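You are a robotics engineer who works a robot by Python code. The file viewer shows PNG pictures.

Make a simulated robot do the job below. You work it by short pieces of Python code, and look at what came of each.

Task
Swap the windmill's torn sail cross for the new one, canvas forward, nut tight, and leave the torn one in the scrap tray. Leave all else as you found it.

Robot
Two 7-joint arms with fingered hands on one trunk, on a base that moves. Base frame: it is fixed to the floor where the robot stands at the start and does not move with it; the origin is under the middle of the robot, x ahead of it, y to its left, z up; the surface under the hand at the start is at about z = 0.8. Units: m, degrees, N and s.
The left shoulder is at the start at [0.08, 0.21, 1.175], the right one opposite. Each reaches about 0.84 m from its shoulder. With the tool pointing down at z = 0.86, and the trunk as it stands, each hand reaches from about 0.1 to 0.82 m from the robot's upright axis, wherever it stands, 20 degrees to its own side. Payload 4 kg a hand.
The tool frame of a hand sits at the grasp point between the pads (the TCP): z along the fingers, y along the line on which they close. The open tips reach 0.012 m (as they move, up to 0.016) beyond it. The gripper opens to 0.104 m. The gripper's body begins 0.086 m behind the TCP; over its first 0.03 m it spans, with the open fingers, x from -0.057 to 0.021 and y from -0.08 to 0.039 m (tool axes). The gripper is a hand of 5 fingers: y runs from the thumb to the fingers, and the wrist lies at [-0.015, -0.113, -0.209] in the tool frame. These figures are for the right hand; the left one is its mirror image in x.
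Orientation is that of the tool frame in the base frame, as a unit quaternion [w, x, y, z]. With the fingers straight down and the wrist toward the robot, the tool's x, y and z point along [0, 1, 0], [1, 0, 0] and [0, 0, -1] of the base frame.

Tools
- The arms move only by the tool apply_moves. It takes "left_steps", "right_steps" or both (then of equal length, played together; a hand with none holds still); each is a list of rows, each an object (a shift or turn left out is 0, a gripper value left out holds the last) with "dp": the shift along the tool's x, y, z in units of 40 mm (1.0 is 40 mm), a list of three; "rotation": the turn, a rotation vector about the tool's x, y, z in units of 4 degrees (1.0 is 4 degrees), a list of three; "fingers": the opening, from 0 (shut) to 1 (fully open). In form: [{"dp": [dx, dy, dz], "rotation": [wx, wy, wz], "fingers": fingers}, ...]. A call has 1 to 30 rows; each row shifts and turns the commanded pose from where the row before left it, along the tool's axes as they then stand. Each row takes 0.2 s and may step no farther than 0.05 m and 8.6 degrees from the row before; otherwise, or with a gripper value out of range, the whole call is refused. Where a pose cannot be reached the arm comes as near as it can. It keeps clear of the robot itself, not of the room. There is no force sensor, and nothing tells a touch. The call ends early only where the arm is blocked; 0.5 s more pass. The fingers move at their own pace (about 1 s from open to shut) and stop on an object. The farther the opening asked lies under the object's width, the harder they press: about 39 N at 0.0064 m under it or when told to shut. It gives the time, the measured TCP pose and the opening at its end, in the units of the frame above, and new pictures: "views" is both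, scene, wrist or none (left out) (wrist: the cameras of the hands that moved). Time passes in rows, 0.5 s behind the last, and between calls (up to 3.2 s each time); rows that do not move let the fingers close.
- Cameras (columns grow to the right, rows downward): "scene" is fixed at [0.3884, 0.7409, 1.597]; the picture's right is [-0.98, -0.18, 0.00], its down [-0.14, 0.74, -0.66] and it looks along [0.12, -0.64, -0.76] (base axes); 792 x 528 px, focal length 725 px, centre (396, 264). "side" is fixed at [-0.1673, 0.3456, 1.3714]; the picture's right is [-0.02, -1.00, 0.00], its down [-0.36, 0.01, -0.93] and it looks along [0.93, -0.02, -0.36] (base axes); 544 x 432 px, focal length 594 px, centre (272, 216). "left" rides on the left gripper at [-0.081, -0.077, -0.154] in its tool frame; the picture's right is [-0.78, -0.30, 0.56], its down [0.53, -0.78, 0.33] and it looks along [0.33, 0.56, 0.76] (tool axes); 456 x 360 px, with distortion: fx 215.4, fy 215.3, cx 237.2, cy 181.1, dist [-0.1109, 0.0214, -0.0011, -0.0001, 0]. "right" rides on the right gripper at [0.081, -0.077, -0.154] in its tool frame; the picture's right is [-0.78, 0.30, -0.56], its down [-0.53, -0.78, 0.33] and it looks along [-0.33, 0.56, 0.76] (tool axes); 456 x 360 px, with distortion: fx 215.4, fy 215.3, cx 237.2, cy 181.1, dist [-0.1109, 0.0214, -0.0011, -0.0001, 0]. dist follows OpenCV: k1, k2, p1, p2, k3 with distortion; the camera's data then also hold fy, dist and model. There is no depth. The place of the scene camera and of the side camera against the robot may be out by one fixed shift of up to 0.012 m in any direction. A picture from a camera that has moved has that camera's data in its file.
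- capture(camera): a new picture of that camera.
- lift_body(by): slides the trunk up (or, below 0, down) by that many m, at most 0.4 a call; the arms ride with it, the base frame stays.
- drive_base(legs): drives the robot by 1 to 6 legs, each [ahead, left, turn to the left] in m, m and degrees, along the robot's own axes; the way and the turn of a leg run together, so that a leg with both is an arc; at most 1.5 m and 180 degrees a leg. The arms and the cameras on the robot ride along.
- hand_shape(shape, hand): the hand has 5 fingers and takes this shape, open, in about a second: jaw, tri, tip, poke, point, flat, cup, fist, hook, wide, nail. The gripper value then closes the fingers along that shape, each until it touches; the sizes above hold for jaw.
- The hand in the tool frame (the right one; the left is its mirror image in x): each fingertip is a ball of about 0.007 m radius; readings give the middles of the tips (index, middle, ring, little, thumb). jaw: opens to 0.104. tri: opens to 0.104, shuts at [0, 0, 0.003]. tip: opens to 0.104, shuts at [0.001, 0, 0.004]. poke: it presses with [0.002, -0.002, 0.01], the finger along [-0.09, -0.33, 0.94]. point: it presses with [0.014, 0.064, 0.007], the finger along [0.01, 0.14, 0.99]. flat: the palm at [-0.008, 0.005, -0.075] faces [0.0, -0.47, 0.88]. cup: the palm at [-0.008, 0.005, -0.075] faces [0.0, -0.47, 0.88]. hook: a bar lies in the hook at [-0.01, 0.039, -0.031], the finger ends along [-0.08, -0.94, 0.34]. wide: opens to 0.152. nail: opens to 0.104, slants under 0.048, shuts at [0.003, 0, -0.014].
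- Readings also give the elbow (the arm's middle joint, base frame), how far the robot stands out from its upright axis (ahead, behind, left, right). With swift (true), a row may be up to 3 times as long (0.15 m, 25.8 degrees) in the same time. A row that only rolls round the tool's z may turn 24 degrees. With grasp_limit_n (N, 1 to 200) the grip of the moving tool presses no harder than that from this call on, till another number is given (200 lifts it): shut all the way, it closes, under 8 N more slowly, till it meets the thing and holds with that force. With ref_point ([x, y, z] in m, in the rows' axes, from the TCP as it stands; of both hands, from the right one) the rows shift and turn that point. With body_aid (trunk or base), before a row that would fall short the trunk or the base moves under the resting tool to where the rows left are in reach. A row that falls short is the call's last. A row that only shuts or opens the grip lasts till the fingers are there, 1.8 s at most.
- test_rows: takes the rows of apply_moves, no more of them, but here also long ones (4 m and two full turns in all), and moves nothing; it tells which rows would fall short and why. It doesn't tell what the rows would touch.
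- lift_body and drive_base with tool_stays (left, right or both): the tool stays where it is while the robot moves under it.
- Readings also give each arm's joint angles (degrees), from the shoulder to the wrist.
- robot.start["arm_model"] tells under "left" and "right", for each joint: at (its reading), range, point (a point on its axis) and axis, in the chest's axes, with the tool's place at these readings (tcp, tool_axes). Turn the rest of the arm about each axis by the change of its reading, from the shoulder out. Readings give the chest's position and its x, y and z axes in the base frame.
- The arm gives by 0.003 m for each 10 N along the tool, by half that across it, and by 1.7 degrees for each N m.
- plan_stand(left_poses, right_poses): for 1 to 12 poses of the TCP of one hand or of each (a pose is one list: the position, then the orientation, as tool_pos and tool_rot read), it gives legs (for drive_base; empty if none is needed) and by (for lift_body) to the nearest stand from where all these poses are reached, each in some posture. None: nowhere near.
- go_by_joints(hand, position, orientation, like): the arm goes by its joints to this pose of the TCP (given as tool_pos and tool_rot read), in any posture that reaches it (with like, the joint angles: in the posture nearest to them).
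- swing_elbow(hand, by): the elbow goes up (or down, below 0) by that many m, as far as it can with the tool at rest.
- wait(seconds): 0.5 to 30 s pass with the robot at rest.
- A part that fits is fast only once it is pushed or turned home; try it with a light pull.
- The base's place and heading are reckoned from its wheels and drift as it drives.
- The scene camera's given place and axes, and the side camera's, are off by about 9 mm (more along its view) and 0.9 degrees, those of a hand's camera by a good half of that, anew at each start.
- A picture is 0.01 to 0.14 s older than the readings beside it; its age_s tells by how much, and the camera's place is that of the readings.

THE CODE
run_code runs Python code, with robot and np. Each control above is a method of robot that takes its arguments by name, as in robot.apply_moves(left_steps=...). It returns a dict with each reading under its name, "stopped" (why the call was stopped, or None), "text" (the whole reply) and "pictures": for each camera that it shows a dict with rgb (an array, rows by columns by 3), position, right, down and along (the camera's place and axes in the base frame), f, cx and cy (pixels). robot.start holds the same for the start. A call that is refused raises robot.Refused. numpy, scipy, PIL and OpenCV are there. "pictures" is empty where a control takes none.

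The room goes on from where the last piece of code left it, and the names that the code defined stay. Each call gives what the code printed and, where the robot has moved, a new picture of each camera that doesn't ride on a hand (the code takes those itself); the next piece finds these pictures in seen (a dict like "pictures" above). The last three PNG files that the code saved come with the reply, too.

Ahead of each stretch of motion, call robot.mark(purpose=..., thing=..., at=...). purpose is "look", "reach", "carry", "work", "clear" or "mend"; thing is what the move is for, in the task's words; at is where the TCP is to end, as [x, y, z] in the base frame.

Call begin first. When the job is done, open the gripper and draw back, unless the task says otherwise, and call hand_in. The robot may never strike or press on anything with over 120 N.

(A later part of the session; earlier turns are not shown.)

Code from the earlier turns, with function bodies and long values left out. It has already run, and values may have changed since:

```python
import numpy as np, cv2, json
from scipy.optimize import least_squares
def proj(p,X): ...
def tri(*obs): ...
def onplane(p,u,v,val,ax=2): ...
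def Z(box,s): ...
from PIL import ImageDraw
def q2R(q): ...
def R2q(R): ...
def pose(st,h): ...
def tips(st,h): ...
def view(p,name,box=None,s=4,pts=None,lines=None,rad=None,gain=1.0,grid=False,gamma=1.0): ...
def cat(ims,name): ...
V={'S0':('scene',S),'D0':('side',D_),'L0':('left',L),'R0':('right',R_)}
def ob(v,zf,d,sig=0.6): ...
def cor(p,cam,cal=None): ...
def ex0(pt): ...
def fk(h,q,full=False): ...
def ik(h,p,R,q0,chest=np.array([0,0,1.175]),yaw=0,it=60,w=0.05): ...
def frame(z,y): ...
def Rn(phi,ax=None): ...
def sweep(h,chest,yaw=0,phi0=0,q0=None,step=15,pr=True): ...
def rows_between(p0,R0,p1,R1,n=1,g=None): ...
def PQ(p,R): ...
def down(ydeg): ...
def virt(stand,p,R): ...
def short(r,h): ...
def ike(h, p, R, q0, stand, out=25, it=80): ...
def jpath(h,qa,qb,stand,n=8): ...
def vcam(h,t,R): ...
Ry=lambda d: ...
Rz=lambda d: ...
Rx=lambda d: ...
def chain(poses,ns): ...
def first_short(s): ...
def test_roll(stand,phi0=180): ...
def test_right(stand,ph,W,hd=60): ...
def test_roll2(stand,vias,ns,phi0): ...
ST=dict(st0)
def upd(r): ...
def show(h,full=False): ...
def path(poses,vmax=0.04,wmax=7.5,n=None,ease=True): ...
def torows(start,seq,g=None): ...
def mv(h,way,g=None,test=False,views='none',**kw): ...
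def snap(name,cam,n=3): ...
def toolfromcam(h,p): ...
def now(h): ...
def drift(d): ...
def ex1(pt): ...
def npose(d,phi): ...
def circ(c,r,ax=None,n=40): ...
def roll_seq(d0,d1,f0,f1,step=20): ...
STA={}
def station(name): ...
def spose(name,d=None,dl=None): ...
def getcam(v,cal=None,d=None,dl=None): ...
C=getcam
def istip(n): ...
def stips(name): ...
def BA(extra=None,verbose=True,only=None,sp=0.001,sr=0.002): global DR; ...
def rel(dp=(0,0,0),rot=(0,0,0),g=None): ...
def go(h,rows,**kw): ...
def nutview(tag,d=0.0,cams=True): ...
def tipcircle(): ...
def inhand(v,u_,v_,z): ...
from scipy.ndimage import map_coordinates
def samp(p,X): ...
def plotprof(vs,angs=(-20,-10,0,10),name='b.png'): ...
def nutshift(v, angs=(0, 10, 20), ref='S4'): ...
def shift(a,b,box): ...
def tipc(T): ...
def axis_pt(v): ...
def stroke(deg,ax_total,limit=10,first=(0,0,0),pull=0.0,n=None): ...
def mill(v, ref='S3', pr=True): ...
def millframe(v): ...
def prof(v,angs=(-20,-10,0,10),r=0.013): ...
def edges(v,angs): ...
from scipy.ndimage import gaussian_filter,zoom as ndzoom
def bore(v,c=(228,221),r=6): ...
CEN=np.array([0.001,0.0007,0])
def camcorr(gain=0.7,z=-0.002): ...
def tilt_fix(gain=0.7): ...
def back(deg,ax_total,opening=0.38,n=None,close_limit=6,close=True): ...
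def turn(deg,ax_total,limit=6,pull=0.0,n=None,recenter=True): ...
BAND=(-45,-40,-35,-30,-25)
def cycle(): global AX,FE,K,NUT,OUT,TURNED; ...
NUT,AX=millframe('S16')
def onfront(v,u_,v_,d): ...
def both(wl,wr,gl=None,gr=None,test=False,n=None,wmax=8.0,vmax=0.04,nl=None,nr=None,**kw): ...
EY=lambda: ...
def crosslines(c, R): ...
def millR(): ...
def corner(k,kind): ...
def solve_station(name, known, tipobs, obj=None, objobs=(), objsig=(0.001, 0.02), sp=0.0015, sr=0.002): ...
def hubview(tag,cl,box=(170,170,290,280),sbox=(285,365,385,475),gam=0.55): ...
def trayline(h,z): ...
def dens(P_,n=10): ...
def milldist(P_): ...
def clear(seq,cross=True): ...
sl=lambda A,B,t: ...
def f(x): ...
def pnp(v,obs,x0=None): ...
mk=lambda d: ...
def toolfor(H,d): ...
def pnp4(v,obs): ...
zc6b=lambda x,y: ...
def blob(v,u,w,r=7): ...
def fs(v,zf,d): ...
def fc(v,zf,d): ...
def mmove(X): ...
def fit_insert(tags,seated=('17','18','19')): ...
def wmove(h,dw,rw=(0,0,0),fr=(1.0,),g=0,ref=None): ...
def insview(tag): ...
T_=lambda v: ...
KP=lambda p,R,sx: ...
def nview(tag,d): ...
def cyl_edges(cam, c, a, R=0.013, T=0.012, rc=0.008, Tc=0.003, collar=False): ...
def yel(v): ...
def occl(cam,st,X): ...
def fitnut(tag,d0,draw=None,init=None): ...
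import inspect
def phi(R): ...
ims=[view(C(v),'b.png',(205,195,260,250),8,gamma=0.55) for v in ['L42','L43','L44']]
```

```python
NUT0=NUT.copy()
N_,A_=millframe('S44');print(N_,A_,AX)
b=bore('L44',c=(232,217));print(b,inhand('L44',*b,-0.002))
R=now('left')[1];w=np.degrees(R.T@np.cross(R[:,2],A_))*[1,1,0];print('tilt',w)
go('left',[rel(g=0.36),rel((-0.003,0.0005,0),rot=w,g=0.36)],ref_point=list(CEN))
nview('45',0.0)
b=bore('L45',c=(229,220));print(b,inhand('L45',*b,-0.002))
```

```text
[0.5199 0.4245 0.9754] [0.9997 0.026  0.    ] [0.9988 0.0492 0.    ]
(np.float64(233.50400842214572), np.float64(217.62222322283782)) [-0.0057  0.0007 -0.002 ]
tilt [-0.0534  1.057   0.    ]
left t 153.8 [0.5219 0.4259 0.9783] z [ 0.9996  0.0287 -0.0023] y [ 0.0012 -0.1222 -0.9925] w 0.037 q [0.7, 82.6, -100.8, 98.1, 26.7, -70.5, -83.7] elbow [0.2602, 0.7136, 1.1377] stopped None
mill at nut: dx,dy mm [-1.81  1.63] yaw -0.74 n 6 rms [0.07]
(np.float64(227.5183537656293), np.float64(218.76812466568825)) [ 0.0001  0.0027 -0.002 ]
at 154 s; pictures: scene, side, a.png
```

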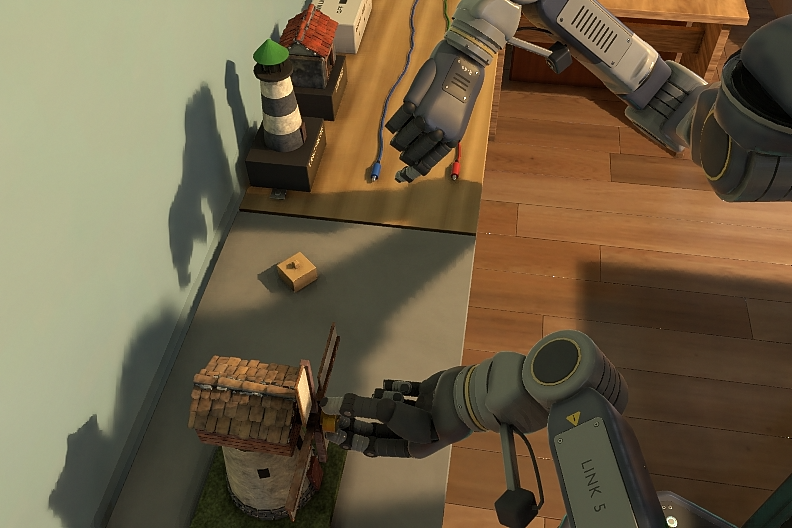

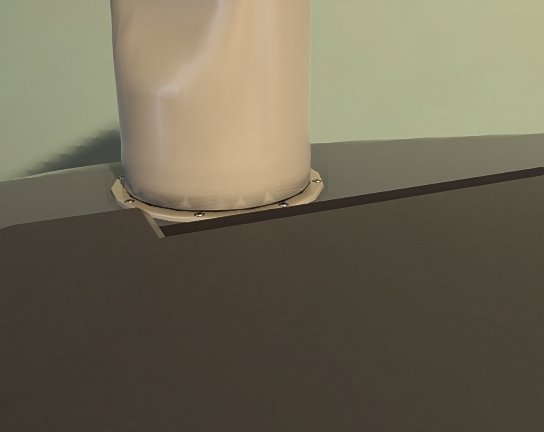

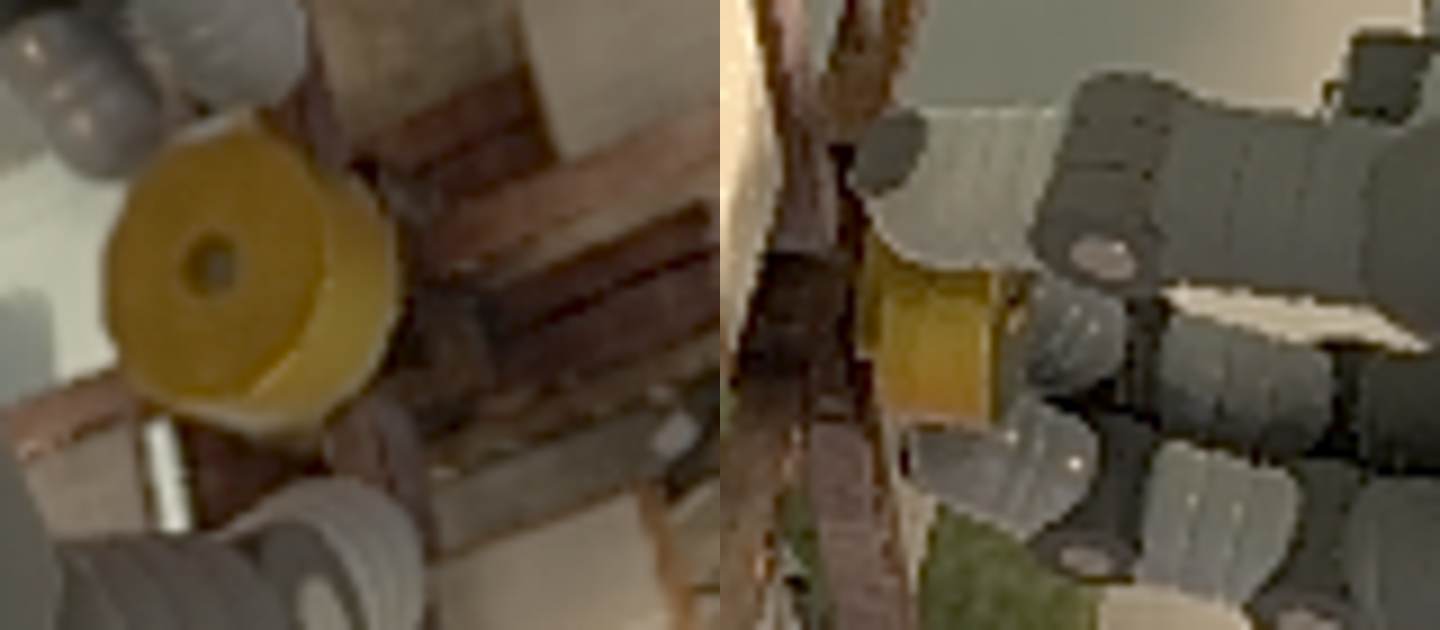

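```python
go('left',[rel((-0.001,0.0016,0),g=0.3),rel(g=0.0)],grasp_limit_n=26)
snap('L46','left',8);snap('S46','scene',8);station('L46');mill('S46')
def ang():
    T=np.array(ST['left_fingertips'])[[0,1,4],:2];c=tipcircle();return (c*1000).round(1),np.degrees(np.arctan2(T[:,1]-c[1],T[:,0]-c[0])).round(1)
print(np.array(ST['left_fingertips'])[[0,1,4]].round(4).ravel(),ang())
go('left',[rel((0,0,0),rot=(0,0,5),g=0)]*4,ref_point=list(CEN),grasp_limit_n=26)
nview('47',0.0)
print(np.array(ST['left_fingertips'])[[0,1,4]].round(4).ravel(),ang())
for v in('L46','L47'):
    b=bore(v,c=(229,220));print(v,phi(STA[v][2]).round(1),inhand(v,*b,-0.002))
cat([view(C(v),'b.png',(205,195,260,250),8,gamma=0.55) for v in ['L45','L46','L47']],'b.png')
```

```text
left t 155.1 [0.5224 0.4274 0.9776] z [ 0.9996  0.0277 -0.0035] y [-0.0002 -0.1205 -0.9927] w 0.0208 q [0.9, 82.5, -101.0, 98.1, 26.4, -70.3, -83.7] elbow [0.2607, 0.7136, 1.1416] stopped None
mill at nut: dx,dy mm [-1.8   1.62] yaw -0.72 n 6 rms [0.08]
[-0.0094  0.0162  0.004   0.0082  0.0175  0.0033 -0.0013 -0.0167  0.0015] (array([ 0.6,  1.2, 18. ]), array([123.6,  64.9, -95.9]))
left t 156.3 [0.523  0.4273 0.9781] z [0.9997 0.0264 0.0005] y [-0.0053  0.2185 -0.9758] w 0.018 q [-7.8, 86.6, -105.5, 93.3, 30.5, -81.3, -92.8] elbow [0.2812, 0.673, 1.1619] stopped None
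mill at nut: dx,dy mm [-1.82  1.65] yaw -0.75 n 6 rms [0.07]
[-0.0083  0.0161  0.0045  0.0105  0.0159  0.0031 -0.0048 -0.0154  0.0015] (array([ 0.9,  1.2, 17.5]), array([ 121.8,   57. , -109.1]))
L46 -6.9 [ 0.0011  0.0005 -0.002 ]
L47 12.6 [ 0.0011  0.0006 -0.002 ]
at 156 s; pictures: scene, side, a.png, b.png
```

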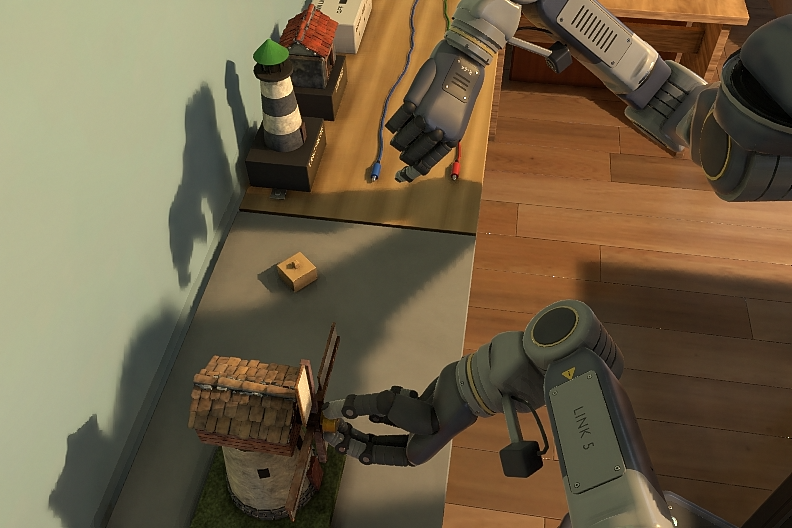

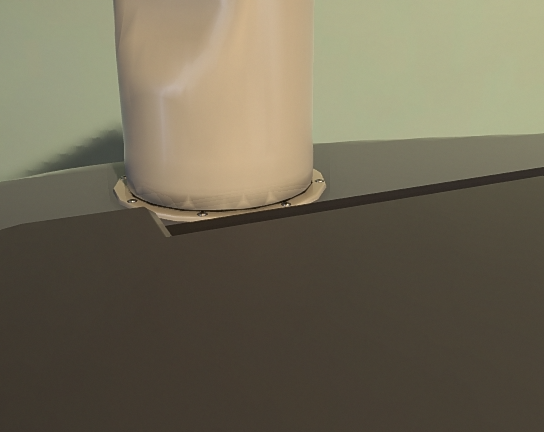

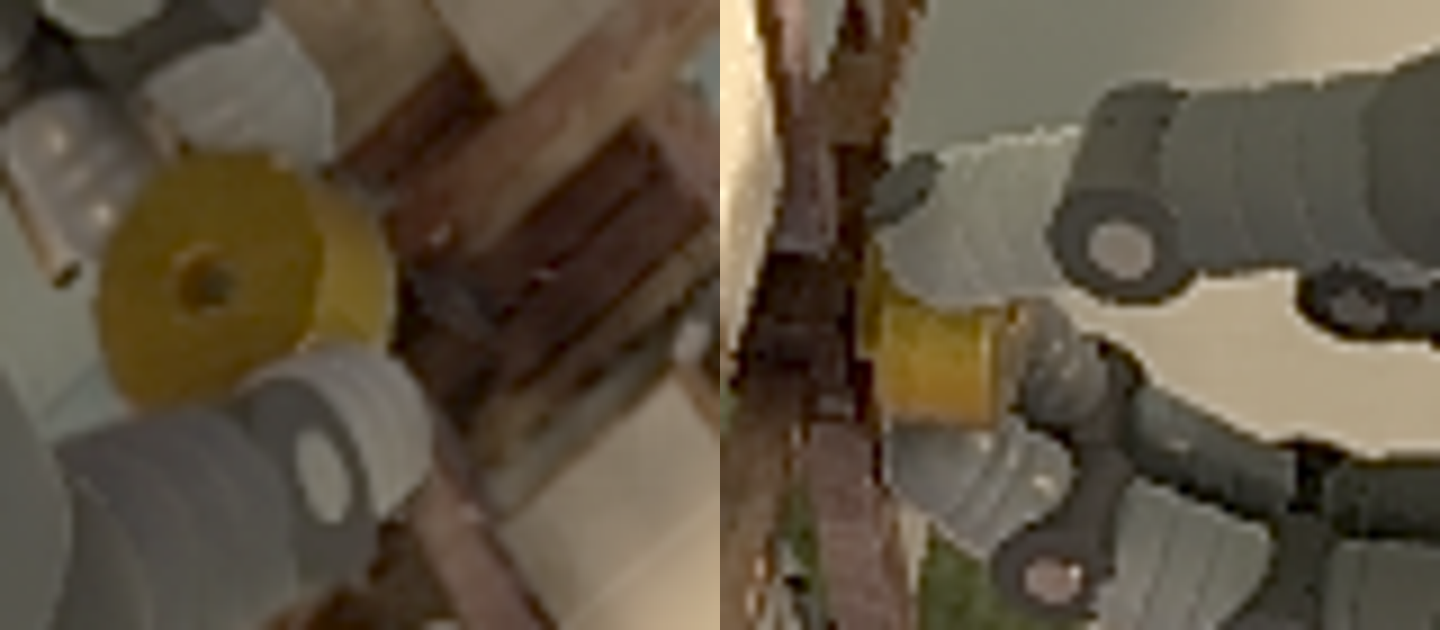

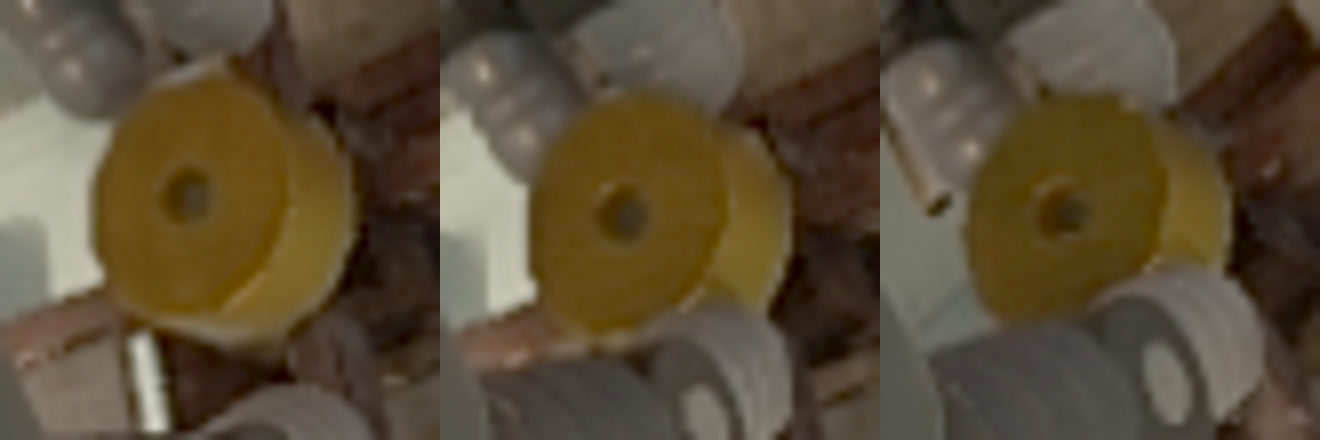

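```python
go('left',[rel((0,0,0),rot=(0,0,5),g=0)]*4,ref_point=list(CEN),grasp_limit_n=26)
nview('48',0.0)
print(np.array(ST['left_fingertips'])[[0,1,4]].round(4).ravel(),ang())
b=bore('L48',c=(228,220));print(phi(STA['L48'][2]).round(1),inhand('L48',*b,-0.002))
print([ (v,edges(v,BAND),nutshift(v,(0,10,20))) for v in ('S44','S45','S46','S47','S48')])
```

```text
left t 157.5 [0.522  0.4248 0.9766] z [0.9995 0.0316 0.    ] y [-0.0171  0.5429 -0.8396] w 0.0175 q [-16.6, 88.4, -111.3, 86.9, 32.9, -91.6, -102.7] elbow [0.2882, 0.6289, 1.1713] stopped None
mill at nut: dx,dy mm [-1.83  1.63] yaw -0.74 n 6 rms [0.08]
[-0.009   0.0154  0.0039  0.0101  0.0147  0.0029  0.0002 -0.0156  0.0019] (array([ 0. ,  1.2, 16.8]), array([122.5,  53.3, -89.5]))
32.9 [-0.0005  0.0002 -0.002 ]
[('S44', (np.float64(0.19999999999981838), np.float64(11.699999999999752)), np.float64(0.08)), ('S45', (np.float64(0.09999999999981898), np.float64(11.59999999999975)), np.float64(5.43)), ('S46', (np.float64(-0.2000000000001792), np.float64(11.999999999999748)), np.float64(20.77)), ('S47', (np.float64(-0.400000000000178), np.float64(11.799999999999748)), np.float64(20.12)), ('S48', (np.float64(-0.5000000000001774), np.float64(11.59999999999975)), np.float64(-0.1))]
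at 157 s; pictures: scene, side, a.png
```

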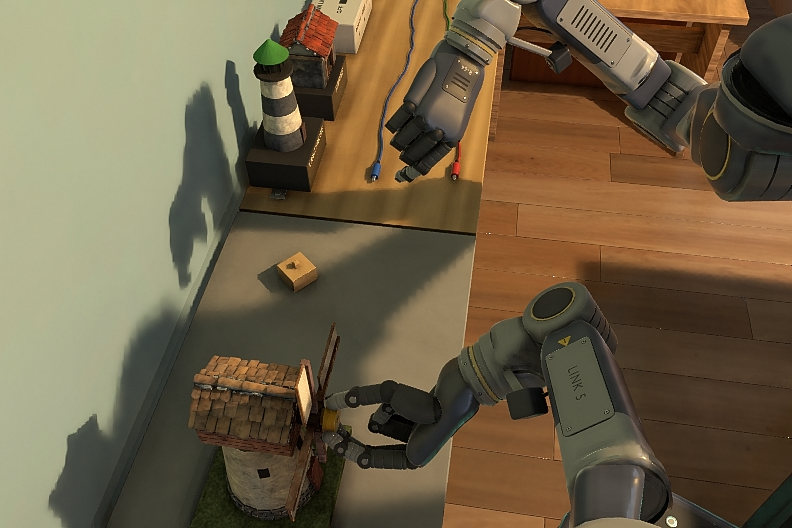

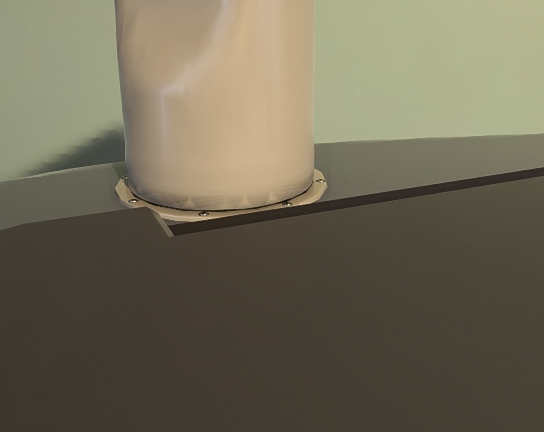

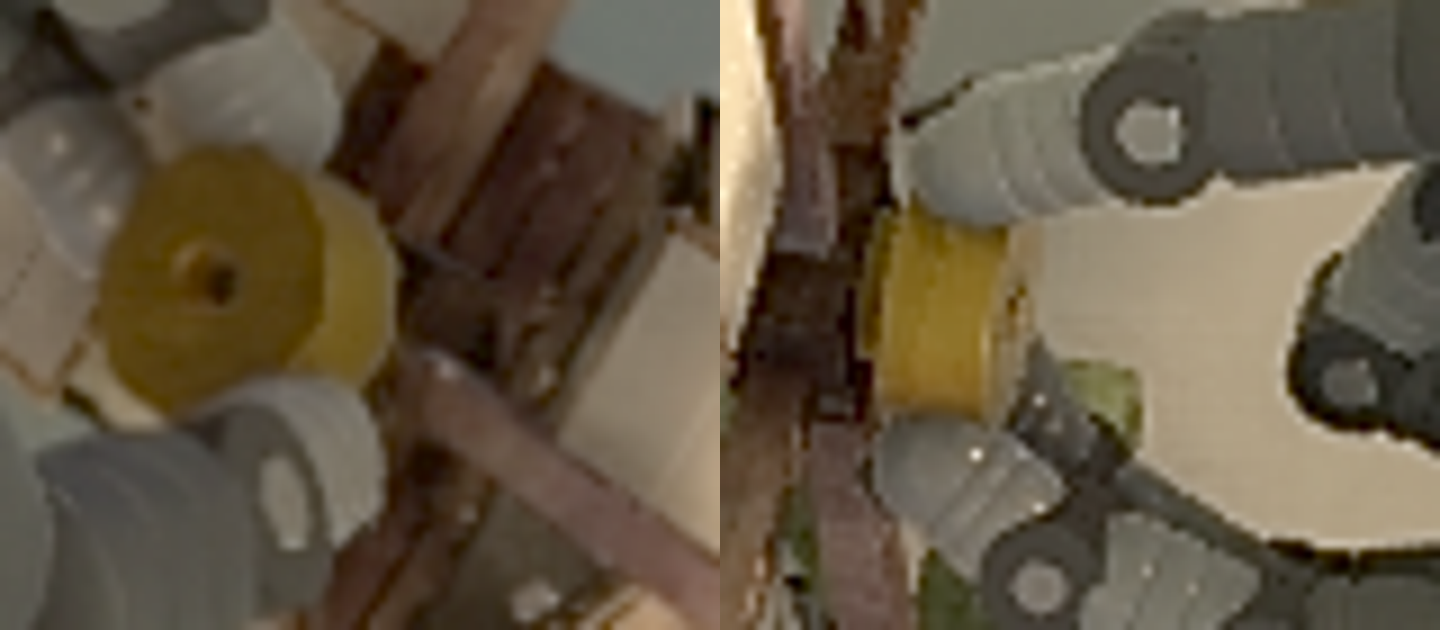

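```python
snap('L48b','left',24);snap('S48b','scene',24);station('L48b')
from PIL import Image
def rect(v,n=360,rad=0.017,z=-0.002):
    # nut face, rectified, in mill axes (as seen from the robot)
    b=bore(v,c=(229,220));t,R=spose(v);c=t+R@inhand(v,*b,z)
    A=np.array([0.9997,0.026,0]);Y=np.cross([0,0,1],A);g=np.linspace(-rad,rad,n)
    P=c-g[None,:,None]*Y-g[:,None,None]*np.array([0,0,1.])
    u=proj(C(v),P.reshape(-1,3));I=V[v][1]['rgb'].astype(float)
    return np.stack([map_coordinates(I[...,k],[u[:,1],u[:,0]],order=3).reshape(n,n) for k in range(3)],-1)
ims=[];ims2=[]
for v in ['L5','L44','L45','L46','L47','L48b']:
    J=rect(v,n=300);g=J[...,0]+J[...,1];yy,xx=np.mgrid[:300,:300];r=np.hypot(xx-150,yy-150);m=(r>45)&(r<95)
    ims.append(np.clip(255*(J/J[m].mean(0).max()*0.5)**0.7,0,255).astype(np.uint8))
    h=(g/np.median(g[m])-1)*255/0.25+128;ims2.append(np.repeat(np.clip(h,0,255).astype(np.uint8)[...,None],3,2))
Image.fromarray(np.vstack([np.hstack(ims),np.hstack(ims2)])).save('a.png')
```

```text
code94:13: RuntimeWarning: invalid value encountered in power
  ims.append(np.clip(255*(J/J[m].mean(0).max()*0.5)**0.7,0,255).astype(np.uint8))
code94:13: RuntimeWarning: invalid value encountered in cast
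  ims.append(np.clip(255*(J/J[m].mean(0).max()*0.5)**0.7,0,255).astype(np.uint8))
at 157 s; pictures: a.png
```

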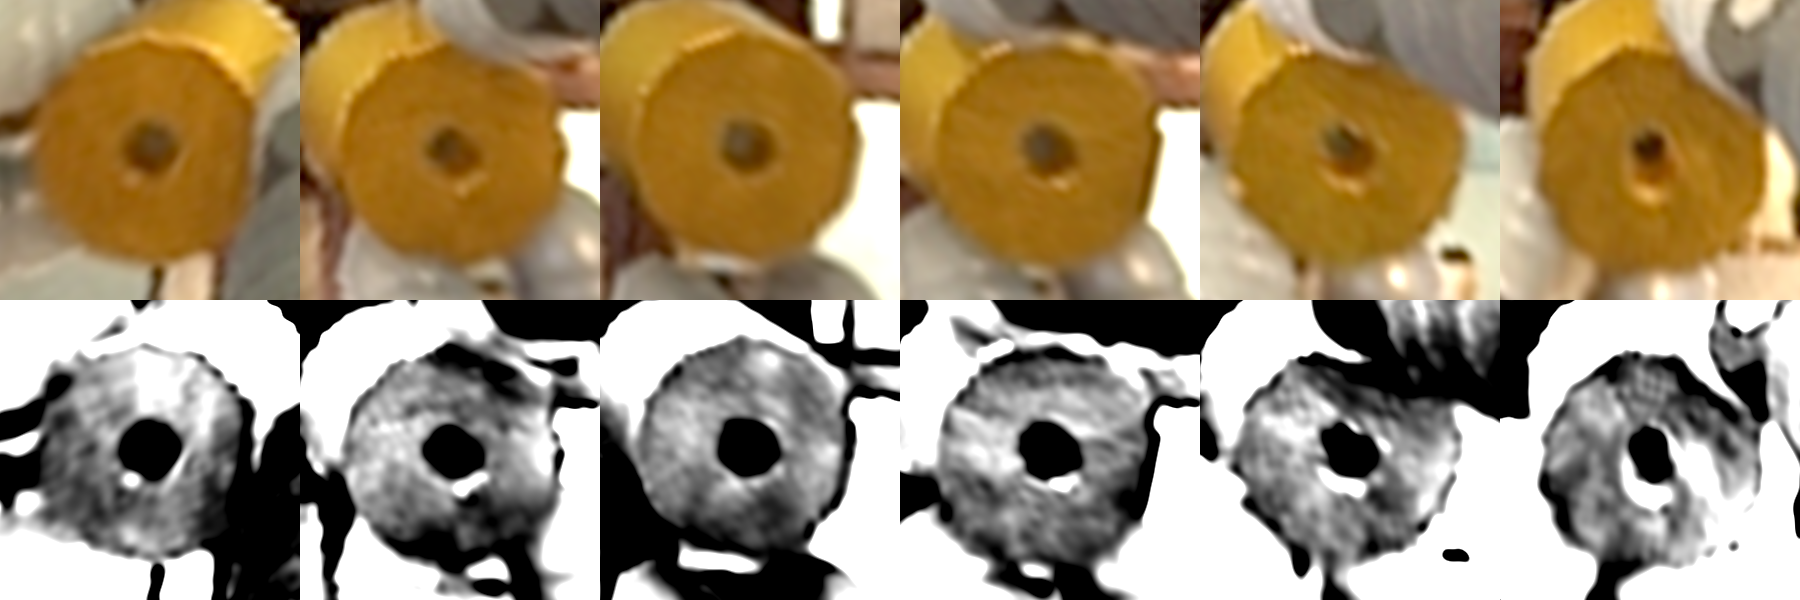

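```python
def rim(v):
    n=340;J=rect(v,n=n);J=np.clip(J,1,None);L_=np.log(J+8)
    th=np.radians(np.arange(0,360,2.));rr=np.arange(105,150,0.5);cx=cy=(n-1)/2;out=[]
    c0=np.array([cx,cy])
    for it in range(3):
        X=c0[0]+np.outer(np.sin(th),rr);Y=c0[1]-np.outer(np.cos(th),rr)
        P=np.stack([map_coordinates(gaussian_filter(L_[...,k],2),[Y,X],order=1) for k in range(3)],-1)
        G=np.linalg.norm(np.gradient(P,axis=1),axis=2);k=G.argmax(1);r=rr[k];ok=(k>2)&(k<len(rr)-3)
        so=least_squares(lambda x:(r-x[0]-x[1]*np.sin(th)-x[2]*np.cos(th))[ok],[125,0,0],loss='cauchy',f_scale=2)
        c0+=[so.x[1],-so.x[2]]
    e=r-so.x[0]-so.x[1]*np.sin(th)-so.x[2]*np.cos(th)
    return th,e,ok&(np.abs(e)<6)
W=1440;im=Image.new('RGB',(W,7*130),'white');d=ImageDraw.Draw(im)
for a in range(0,360,30): d.line([a*4,0,a*4,910],fill=(200,200,200))
for i,v in enumerate(['L5','L43','L44','L45','L46','L47','L48b']):
    th,e,ok=rim(v);d.text((2,i*130+2),v,fill='black')
    for t_,e_,o in zip(np.degrees(th),e,ok):
        if abs(e_)<8:d.ellipse([t_*4-2,i*130+65-e_*8-2,t_*4+2,i*130+65-e_*8+2],fill='red' if o else 'grey')
    hp=e-np.array([np.median(e[np.arange(k-10,k+11)%180]) for k in range(180)]);hp=np.clip(hp,-3,3)
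    res={n:(hp*np.exp(1j*n*th))[ok].mean()*2 for n in (8,10,12,14,16,18,20,24)}
    print(v,ok.sum(),{n:(round(abs(z),2),round(np.degrees(np.angle(z))/n,1)) for n,z in res.items()})
im.save('a.png')
```

```text
L5 125 {8: (np.float64(0.68), np.float64(-18.8)), 10: (np.float64(1.43), np.float64(-5.7)), 12: (np.float64(1.82), np.float64(-1.0)), 14: (np.float64(0.41), np.float64(-10.2)), 16: (np.float64(0.45), np.float64(-3.8)), 18: (np.float64(0.46), np.float64(3.6)), 20: (np.float64(0.38), np.float64(-4.4)), 24: (np.float64(0.14), np.float64(4.8))}
L43 131 {8: (np.float64(0.25), np.float64(-10.4)), 10: (np.float64(0.36), np.float64(2.5)), 12: (np.float64(1.3), np.float64(1.7)), 14: (np.float64(0.28), np.float64(-10.2)), 16: (np.float64(0.57), np.float64(0.7)), 18: (np.float64(0.32), np.float64(3.2)), 20: (np.float64(0.28), np.float64(-7.4)), 24: (np.float64(0.15), np.float64(6.7))}
L44 138 {8: (np.float64(0.35), np.float64(-0.3)), 10: (np.float64(0.95), np.float64(2.3)), 12: (np.float64(1.25), np.float64(-1.4)), 14: (np.float64(0.56), np.float64(12.3)), 16: (np.float64(0.31), np.float64(-0.7)), 18: (np.float64(0.56), np.float64(-0.3)), 20: (np.float64(0.47), np.float64(-6.6)), 24: (np.float64(0.34), np.float64(1.8))}
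L45 134 {8: (np.float64(0.37), np.float64(8.3)), 10: (np.float64(0.8), np.float64(3.5)), 12: (np.float64(0.93), np.float64(-5.0)), 14: (np.float64(1.23), np.float64(-10.8)), 16: (np.float64(0.62), np.float64(-8.7)), 18: (np.float64(0.25), np.float64(-9.9)), 20: (np.float64(0.46), np.float64(7.1)), 24: (np.float64(0.16), np.float64(-5.1))}
L46 133 {8: (np.float64(1.02), np.float64(-17.5)), 10: (np.float64(1.25), np.float64(3.9)), 12: (np.float64(1.12), np.float64(-1.0)), 14: (np.float64(0.41), np.float64(-0.7)), 16: (np.float64(0.74), np.float64(6.3)), 18: (np.float64(0.39), np.float64(6.8)), 20: (np.float64(0.4), np.float64(-8.2)), 24: (np.float64(0.16), np.float64(1.7))}
L47 126 {8: (np.float64(0.72), np.float64(22.3)), 10: (np.float64(0.26), np.float64(7.2)), 12: (np.float64(2.31), np.float64(-2.1)), 14: (np.float64(0.76), np.float64(-8.5)), 16: (np.float64(0.36), np.float64(-5.5)), 18: (np.float64(0.38), np.float64(0.8)), 20: (np.float64(0.11), np.float64(-8.1)), 24: (np.float64(0.24), np.float64(-2.6))}
L48b 138 {8: (np.float64(0.57), np.float64(-15.5)), 10: (np.float64(0.47), np.float64(-16.4)), 12: (np.float64(1.25), np.float64(-14.8)), 14: (np.float64(1.08), np.float64(3.1)), 16: (np.float64(0.2), np.float64(-5.0)), 18: (np.float64(0.2), np.float64(-6.2)), 20: (np.float64(0.25), np.float64(-2.9)), 24: (np.float64(0.32), np.float64(-2.4))}
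at 157 s; pictures: a.png
```

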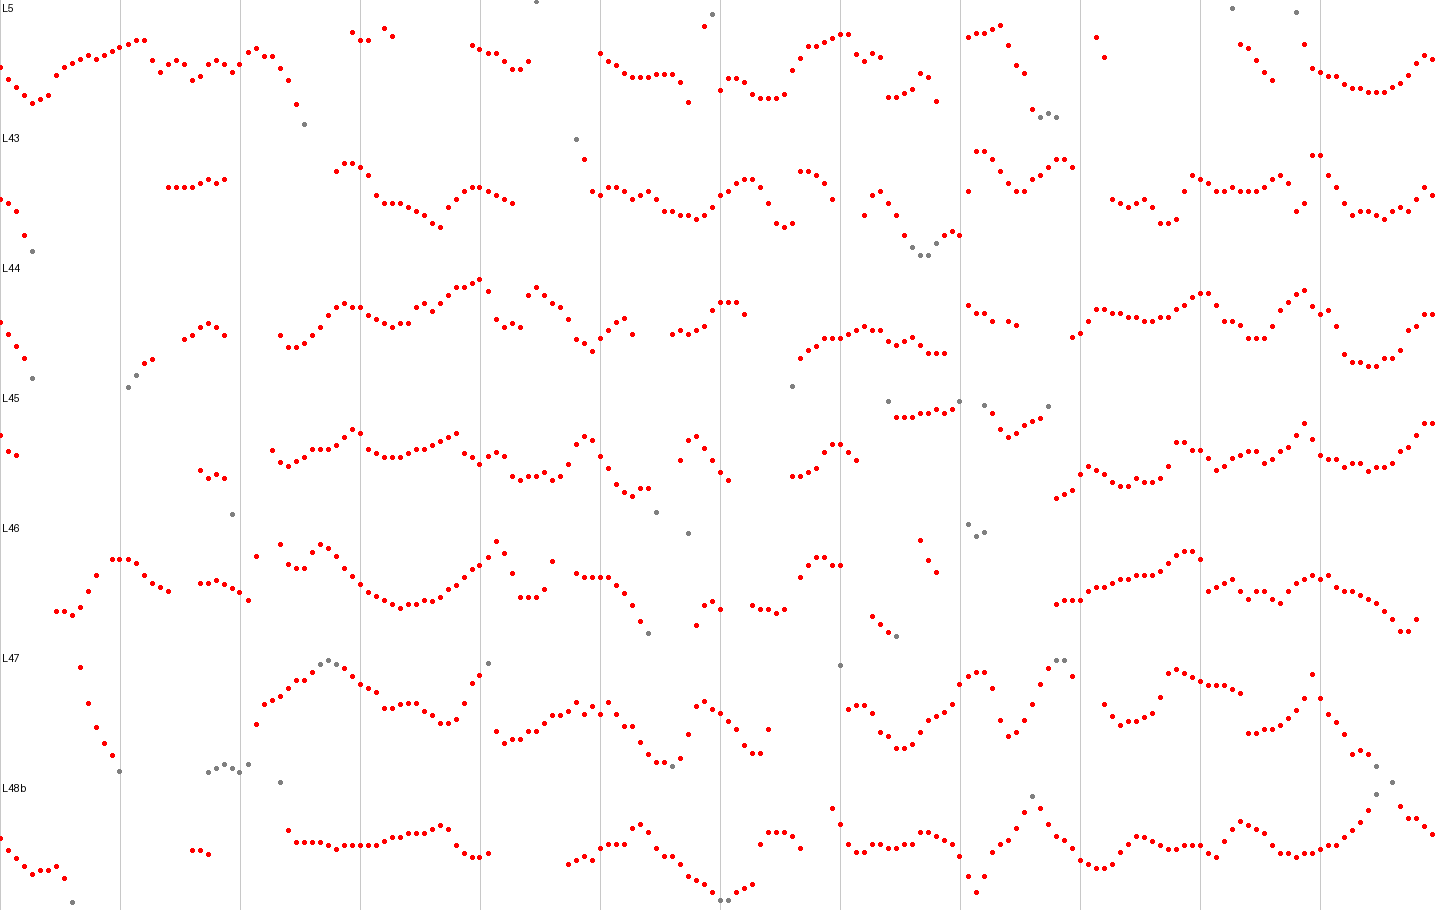

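```python
def phase(v):
    th,e,ok=rim(v);hp=e-np.array([np.median(e[np.arange(k-10,k+11)%180]) for k in range(180)]);hp=np.clip(hp,-3,3)
    z=(hp*np.exp(12j*th))[ok].mean()*2;return round(float(abs(z)),2),round(float(np.degrees(np.angle(z))/12%30),1)
print(phase('L48'),phase('L48b'))
go('left',[rel((0,0,0),rot=(0,0,6),g=0)]*4,ref_point=list(CEN),grasp_limit_n=33)
nview('49',0.0)
print(np.array(ST['left_fingertips'])[[0,1,4]].round(4).ravel(),ang())
b=bore('L49',c=(228,220));print(phi(STA['L49'][2]).round(1),inhand('L49',*b,-0.002),'phase',phase('L49'))
def showrect(vs,fn):
    ims=[]
    for v in vs:
        J=np.clip(rect(v,n=300),0,None);yy,xx=np.mgrid[:300,:300];r=np.hypot(xx-150,yy-150);m=(r>45)&(r<95)
        ims.append(np.clip(255*(J/J[m].mean(0).max()*0.5)**0.7,0,255).astype(np.uint8))
    Image.fromarray(np.hstack(ims)).save(fn)
showrect(['L5','L47','L48b','L49'],'b.png')
```

```text
(1.34, 15.5) (1.25, 15.2)
left t 158.5 [0.5218 0.4255 0.9743] z [0.9996 0.0286 0.0004] y [-0.0235  0.8312 -0.5555] w 0.0158 q [-25.4, 88.3, -119.6, 79.3, 33.7, -100.8, -115.0] elbow [0.2908, 0.584, 1.1782] stopped None
mill at nut: dx,dy mm [-1.84  1.59] yaw -0.71 n 6 rms [0.09]
[-0.0094  0.0147  0.0036  0.009   0.0166  0.0029  0.0003 -0.0162  0.0022] (array([ 1.3,  1.1, 17.3]), array([128.2,  63.6, -93.3]))
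56.2 [-0.0007  0.0004 -0.002 ] phase (0.97, 9.2)
at 159 s; pictures: scene, side, a.png, b.png
```

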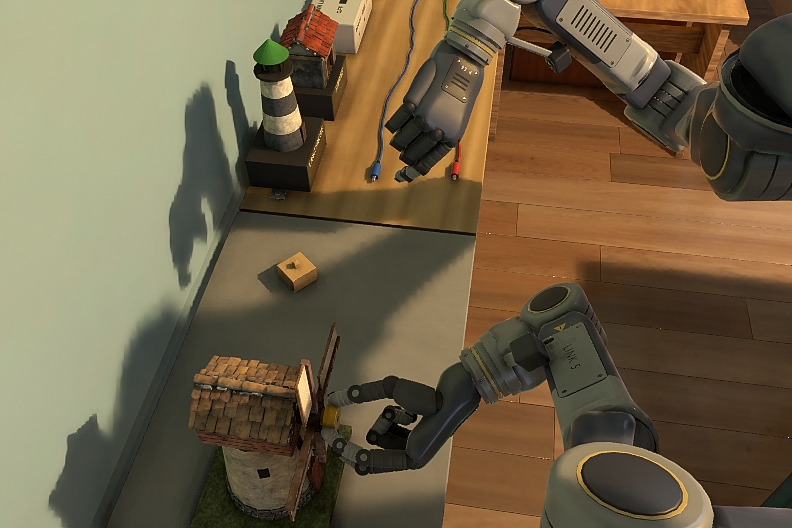

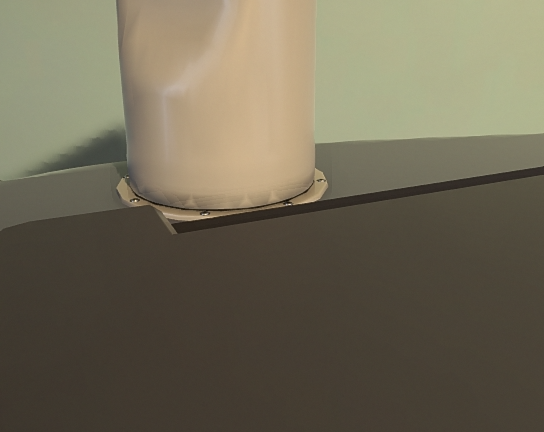

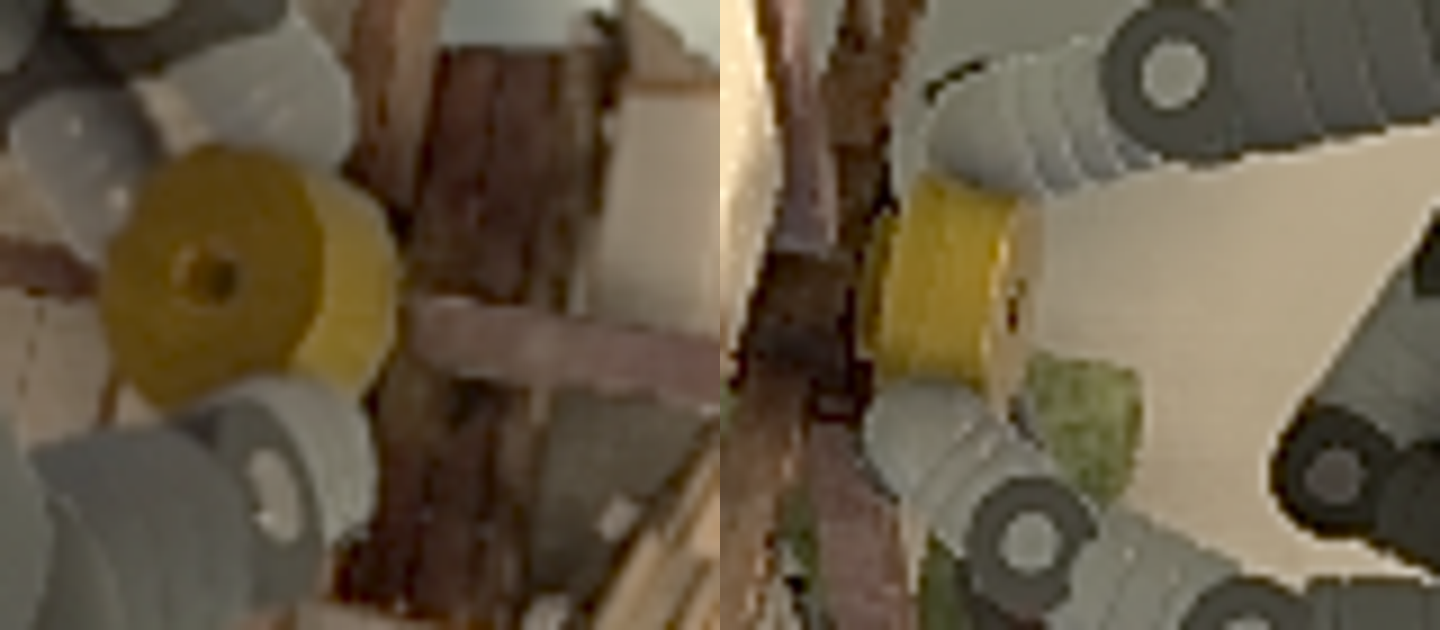

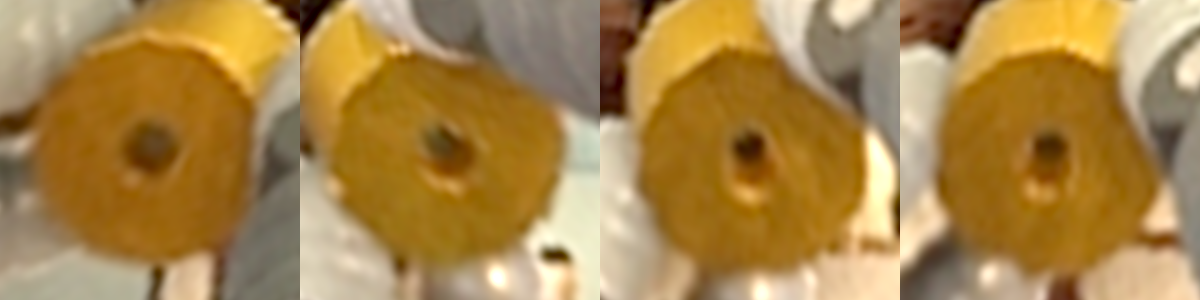

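```python
snap('S49b','scene',24)
vs=['S44','S45','S46','S47','S48b','S49b']
ims=[view(C(v),'a.png',(316,404,344,438),11,gamma=0.7) for v in vs]
cat(ims,'a.png')
# face-edge and collar positions along the shaft in the fixed camera
for v in ['S4','S5']+vs:
    print(v,[tuple(np.round(edges(v,a),2)) for a in [BAND,(20,30,40)]])
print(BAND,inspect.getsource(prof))
```

```text
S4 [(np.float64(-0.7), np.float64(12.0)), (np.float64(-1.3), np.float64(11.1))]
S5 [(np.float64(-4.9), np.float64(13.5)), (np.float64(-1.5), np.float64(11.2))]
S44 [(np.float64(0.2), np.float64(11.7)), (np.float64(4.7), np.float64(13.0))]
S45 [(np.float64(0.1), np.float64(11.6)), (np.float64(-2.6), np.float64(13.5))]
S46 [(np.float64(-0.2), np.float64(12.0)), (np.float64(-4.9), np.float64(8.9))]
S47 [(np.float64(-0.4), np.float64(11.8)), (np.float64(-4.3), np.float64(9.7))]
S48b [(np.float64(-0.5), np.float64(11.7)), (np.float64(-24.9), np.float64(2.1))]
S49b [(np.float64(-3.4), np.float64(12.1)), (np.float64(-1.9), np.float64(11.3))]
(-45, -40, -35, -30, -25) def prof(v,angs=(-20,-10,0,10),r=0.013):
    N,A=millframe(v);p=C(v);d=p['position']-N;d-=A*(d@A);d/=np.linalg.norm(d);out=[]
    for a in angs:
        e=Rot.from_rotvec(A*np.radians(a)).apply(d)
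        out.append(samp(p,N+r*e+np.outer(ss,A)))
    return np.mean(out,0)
at 159 s; pictures: a.png
```

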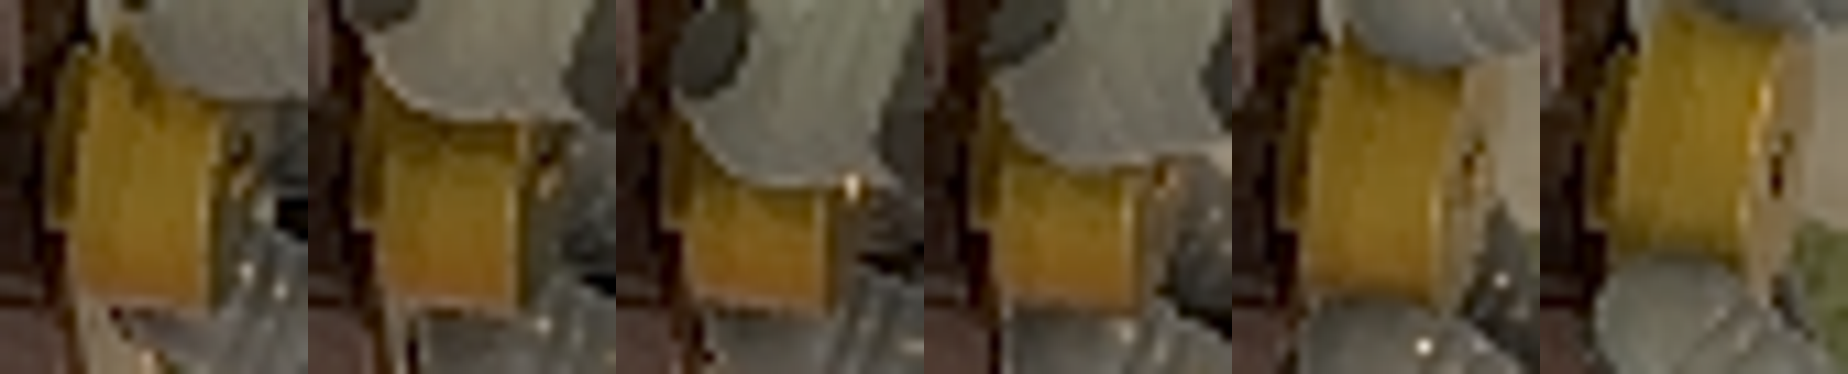

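```python
def step(deg,tag,lim,n=None,dz=0):
    n=n or int(np.ceil(abs(deg)/6))
    rows=[rel((0,0,dz/n),rot=(0,0,deg/n),g=0)]*n
    s=short(robot.test_rows(left_steps=rows),'left')
    if s: print(s);raise SystemExit
    go('left',rows,ref_point=list(CEN),grasp_limit_n=lim)
    nview(tag,0.0);v='L'+tag
    b=bore(v,c=(228,220));print('phi',phi(STA[v][2]).round(1),'nut in hand',inhand(v,*b,-0.002),'phase',phase(v),'tips',ang(),np.array(ST['left_fingertips'])[[0,1,4]].round(4).ravel())
step(20,'50',33)
showrect(['L5','L48b','L49','L50'],'b.png')
```

```text
left t 159.8 [0.522  0.4252 0.9747] z [ 0.9995  0.0322 -0.0031] y [-0.032   0.9726 -0.2304] w 0.0152 q [-32.1, 88.2, -128.4, 73.4, 34.9, -106.6, -126.4] elbow [0.2923, 0.5435, 1.175] stopped None
mill at nut: dx,dy mm [-1.84  1.59] yaw -0.71 n 6 rms [0.1]
phi 76.7 nut in hand [ 0.0017  0.0022 -0.002 ] phase (1.23, 23.7) tips (array([ 0.3,  1.3, 17.5]), array([144.2,  60.4, -91.4])) [-0.0139  0.0116  0.0038  0.009   0.0166  0.0029 -0.0001 -0.0162  0.0019]
at 160 s; pictures: scene, side, a.png, b.png
```

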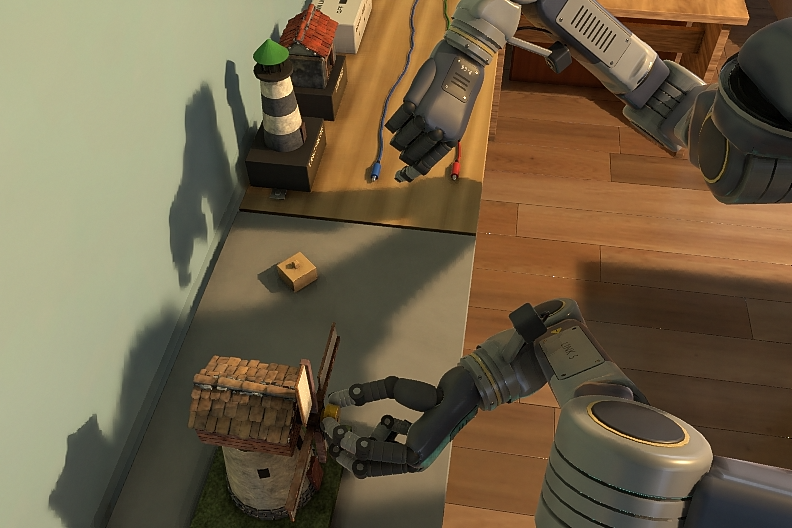

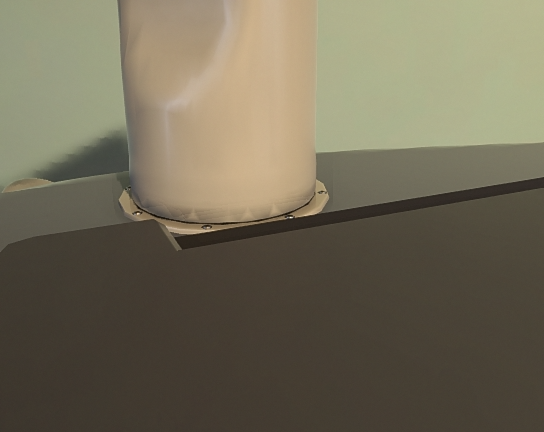

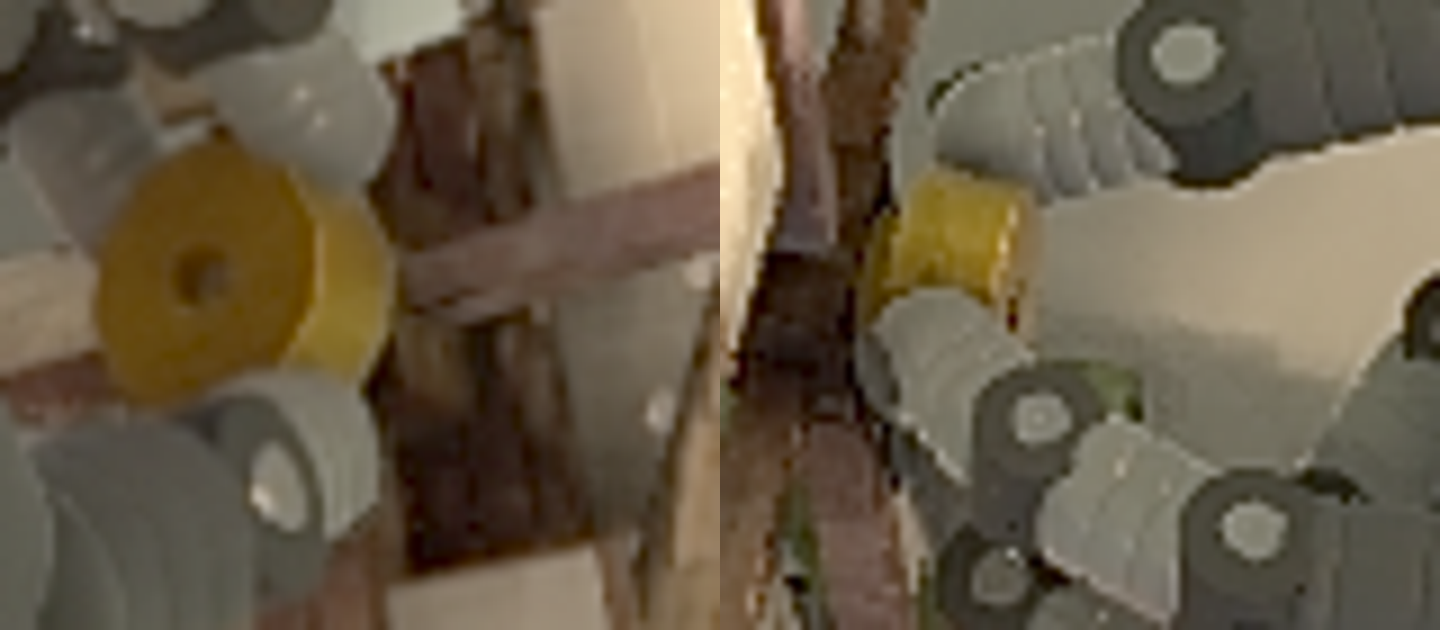

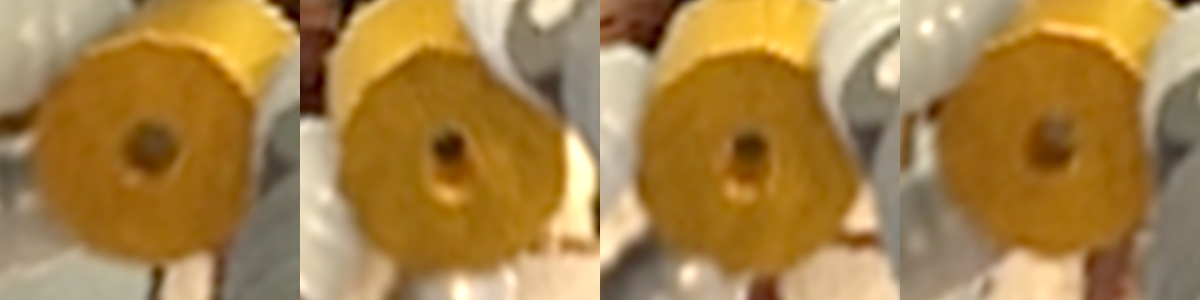

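```python
snap('L50b','left',24);snap('S50b','scene',24);station('L50b')
def rimc(v):
    n=340;J=rect(v,n=n);J=np.clip(J,1,None);L_=np.log(J+8)
    th=np.radians(np.arange(0,360,2.));rr=np.arange(105,150,0.5);c0=np.array([(n-1)/2]*2)
    for it in range(3):
        X=c0[0]+np.outer(np.sin(th),rr);Y=c0[1]-np.outer(np.cos(th),rr)
        P=np.stack([map_coordinates(gaussian_filter(L_[...,k],2),[Y,X],order=1) for k in range(3)],-1)
        G=np.linalg.norm(np.gradient(P,axis=1),axis=2);k=G.argmax(1);r=rr[k];ok=(k>2)&(k<len(rr)-3)
        so=least_squares(lambda x:(r-x[0]-x[1]*np.sin(th)-x[2]*np.cos(th))[ok],[125,0,0],loss='cauchy',f_scale=2)
        c0+=[so.x[1],-so.x[2]]
    return J,c0,so.x[0]
ims=[]
for v in ['L5','L6','L9','L42','L49','L50b']:
    J,c,r=rimc(v);g=np.linspace(-60,60,300);Y,X=np.meshgrid(g+c[1],g+c[0],indexing='ij')
    K=np.stack([map_coordinates(J[...,k],[Y,X],order=1) for k in range(3)],-1);K=K/np.median(K[...,0])*0.6
    im=Image.fromarray(np.clip(255*K**0.7,0,255).astype(np.uint8));d=ImageDraw.Draw(im);d.ellipse([75,75,225,225],outline='cyan');d.line([145,150,155,150],fill='cyan');d.line([150,145,150,155],fill='cyan');d.text((3,3),v+' phi %.0f'%phi(STA[v][2]),fill='white');ims.append(im);print(v,c.round(1),r)
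cat(ims,'a.png')
ims=[]
for v in ['S4','S5','S42','S49b','S50b']:
    N,A=millframe(v);u=proj(C(v),[N])[0];g=np.linspace(-28,10,380);h=np.linspace(-19,19,380);Y,X=np.meshgrid(h+u[1],g+u[0],indexing='ij')
    I=V[v][1]['rgb'].astype(float);K=np.stack([map_coordinates(I[...,k],[Y,X],order=3) for k in range(3)],-1)
    im=Image.fromarray((255*np.clip(K/200,0,1)**0.6).astype(np.uint8));d=ImageDraw.Draw(im)
    for x in(130,160,280):d.line([x,0,x,380],fill='cyan')
    ims.append(im)
cat(ims,'b.png')
```

```text
L5 [170.  171.8] 126.50241221121894
L6 [164.7 182.3] 129.79244300492994
L9 [163.  180.2] 124.71178066898483
L42 [167.4 182.3] 125.10249553189199
L49 [166.7 184.2] 126.89717374504167
L50b [170.3 165.3] 126.9960064116077
at 160 s; pictures: a.png, b.png
```

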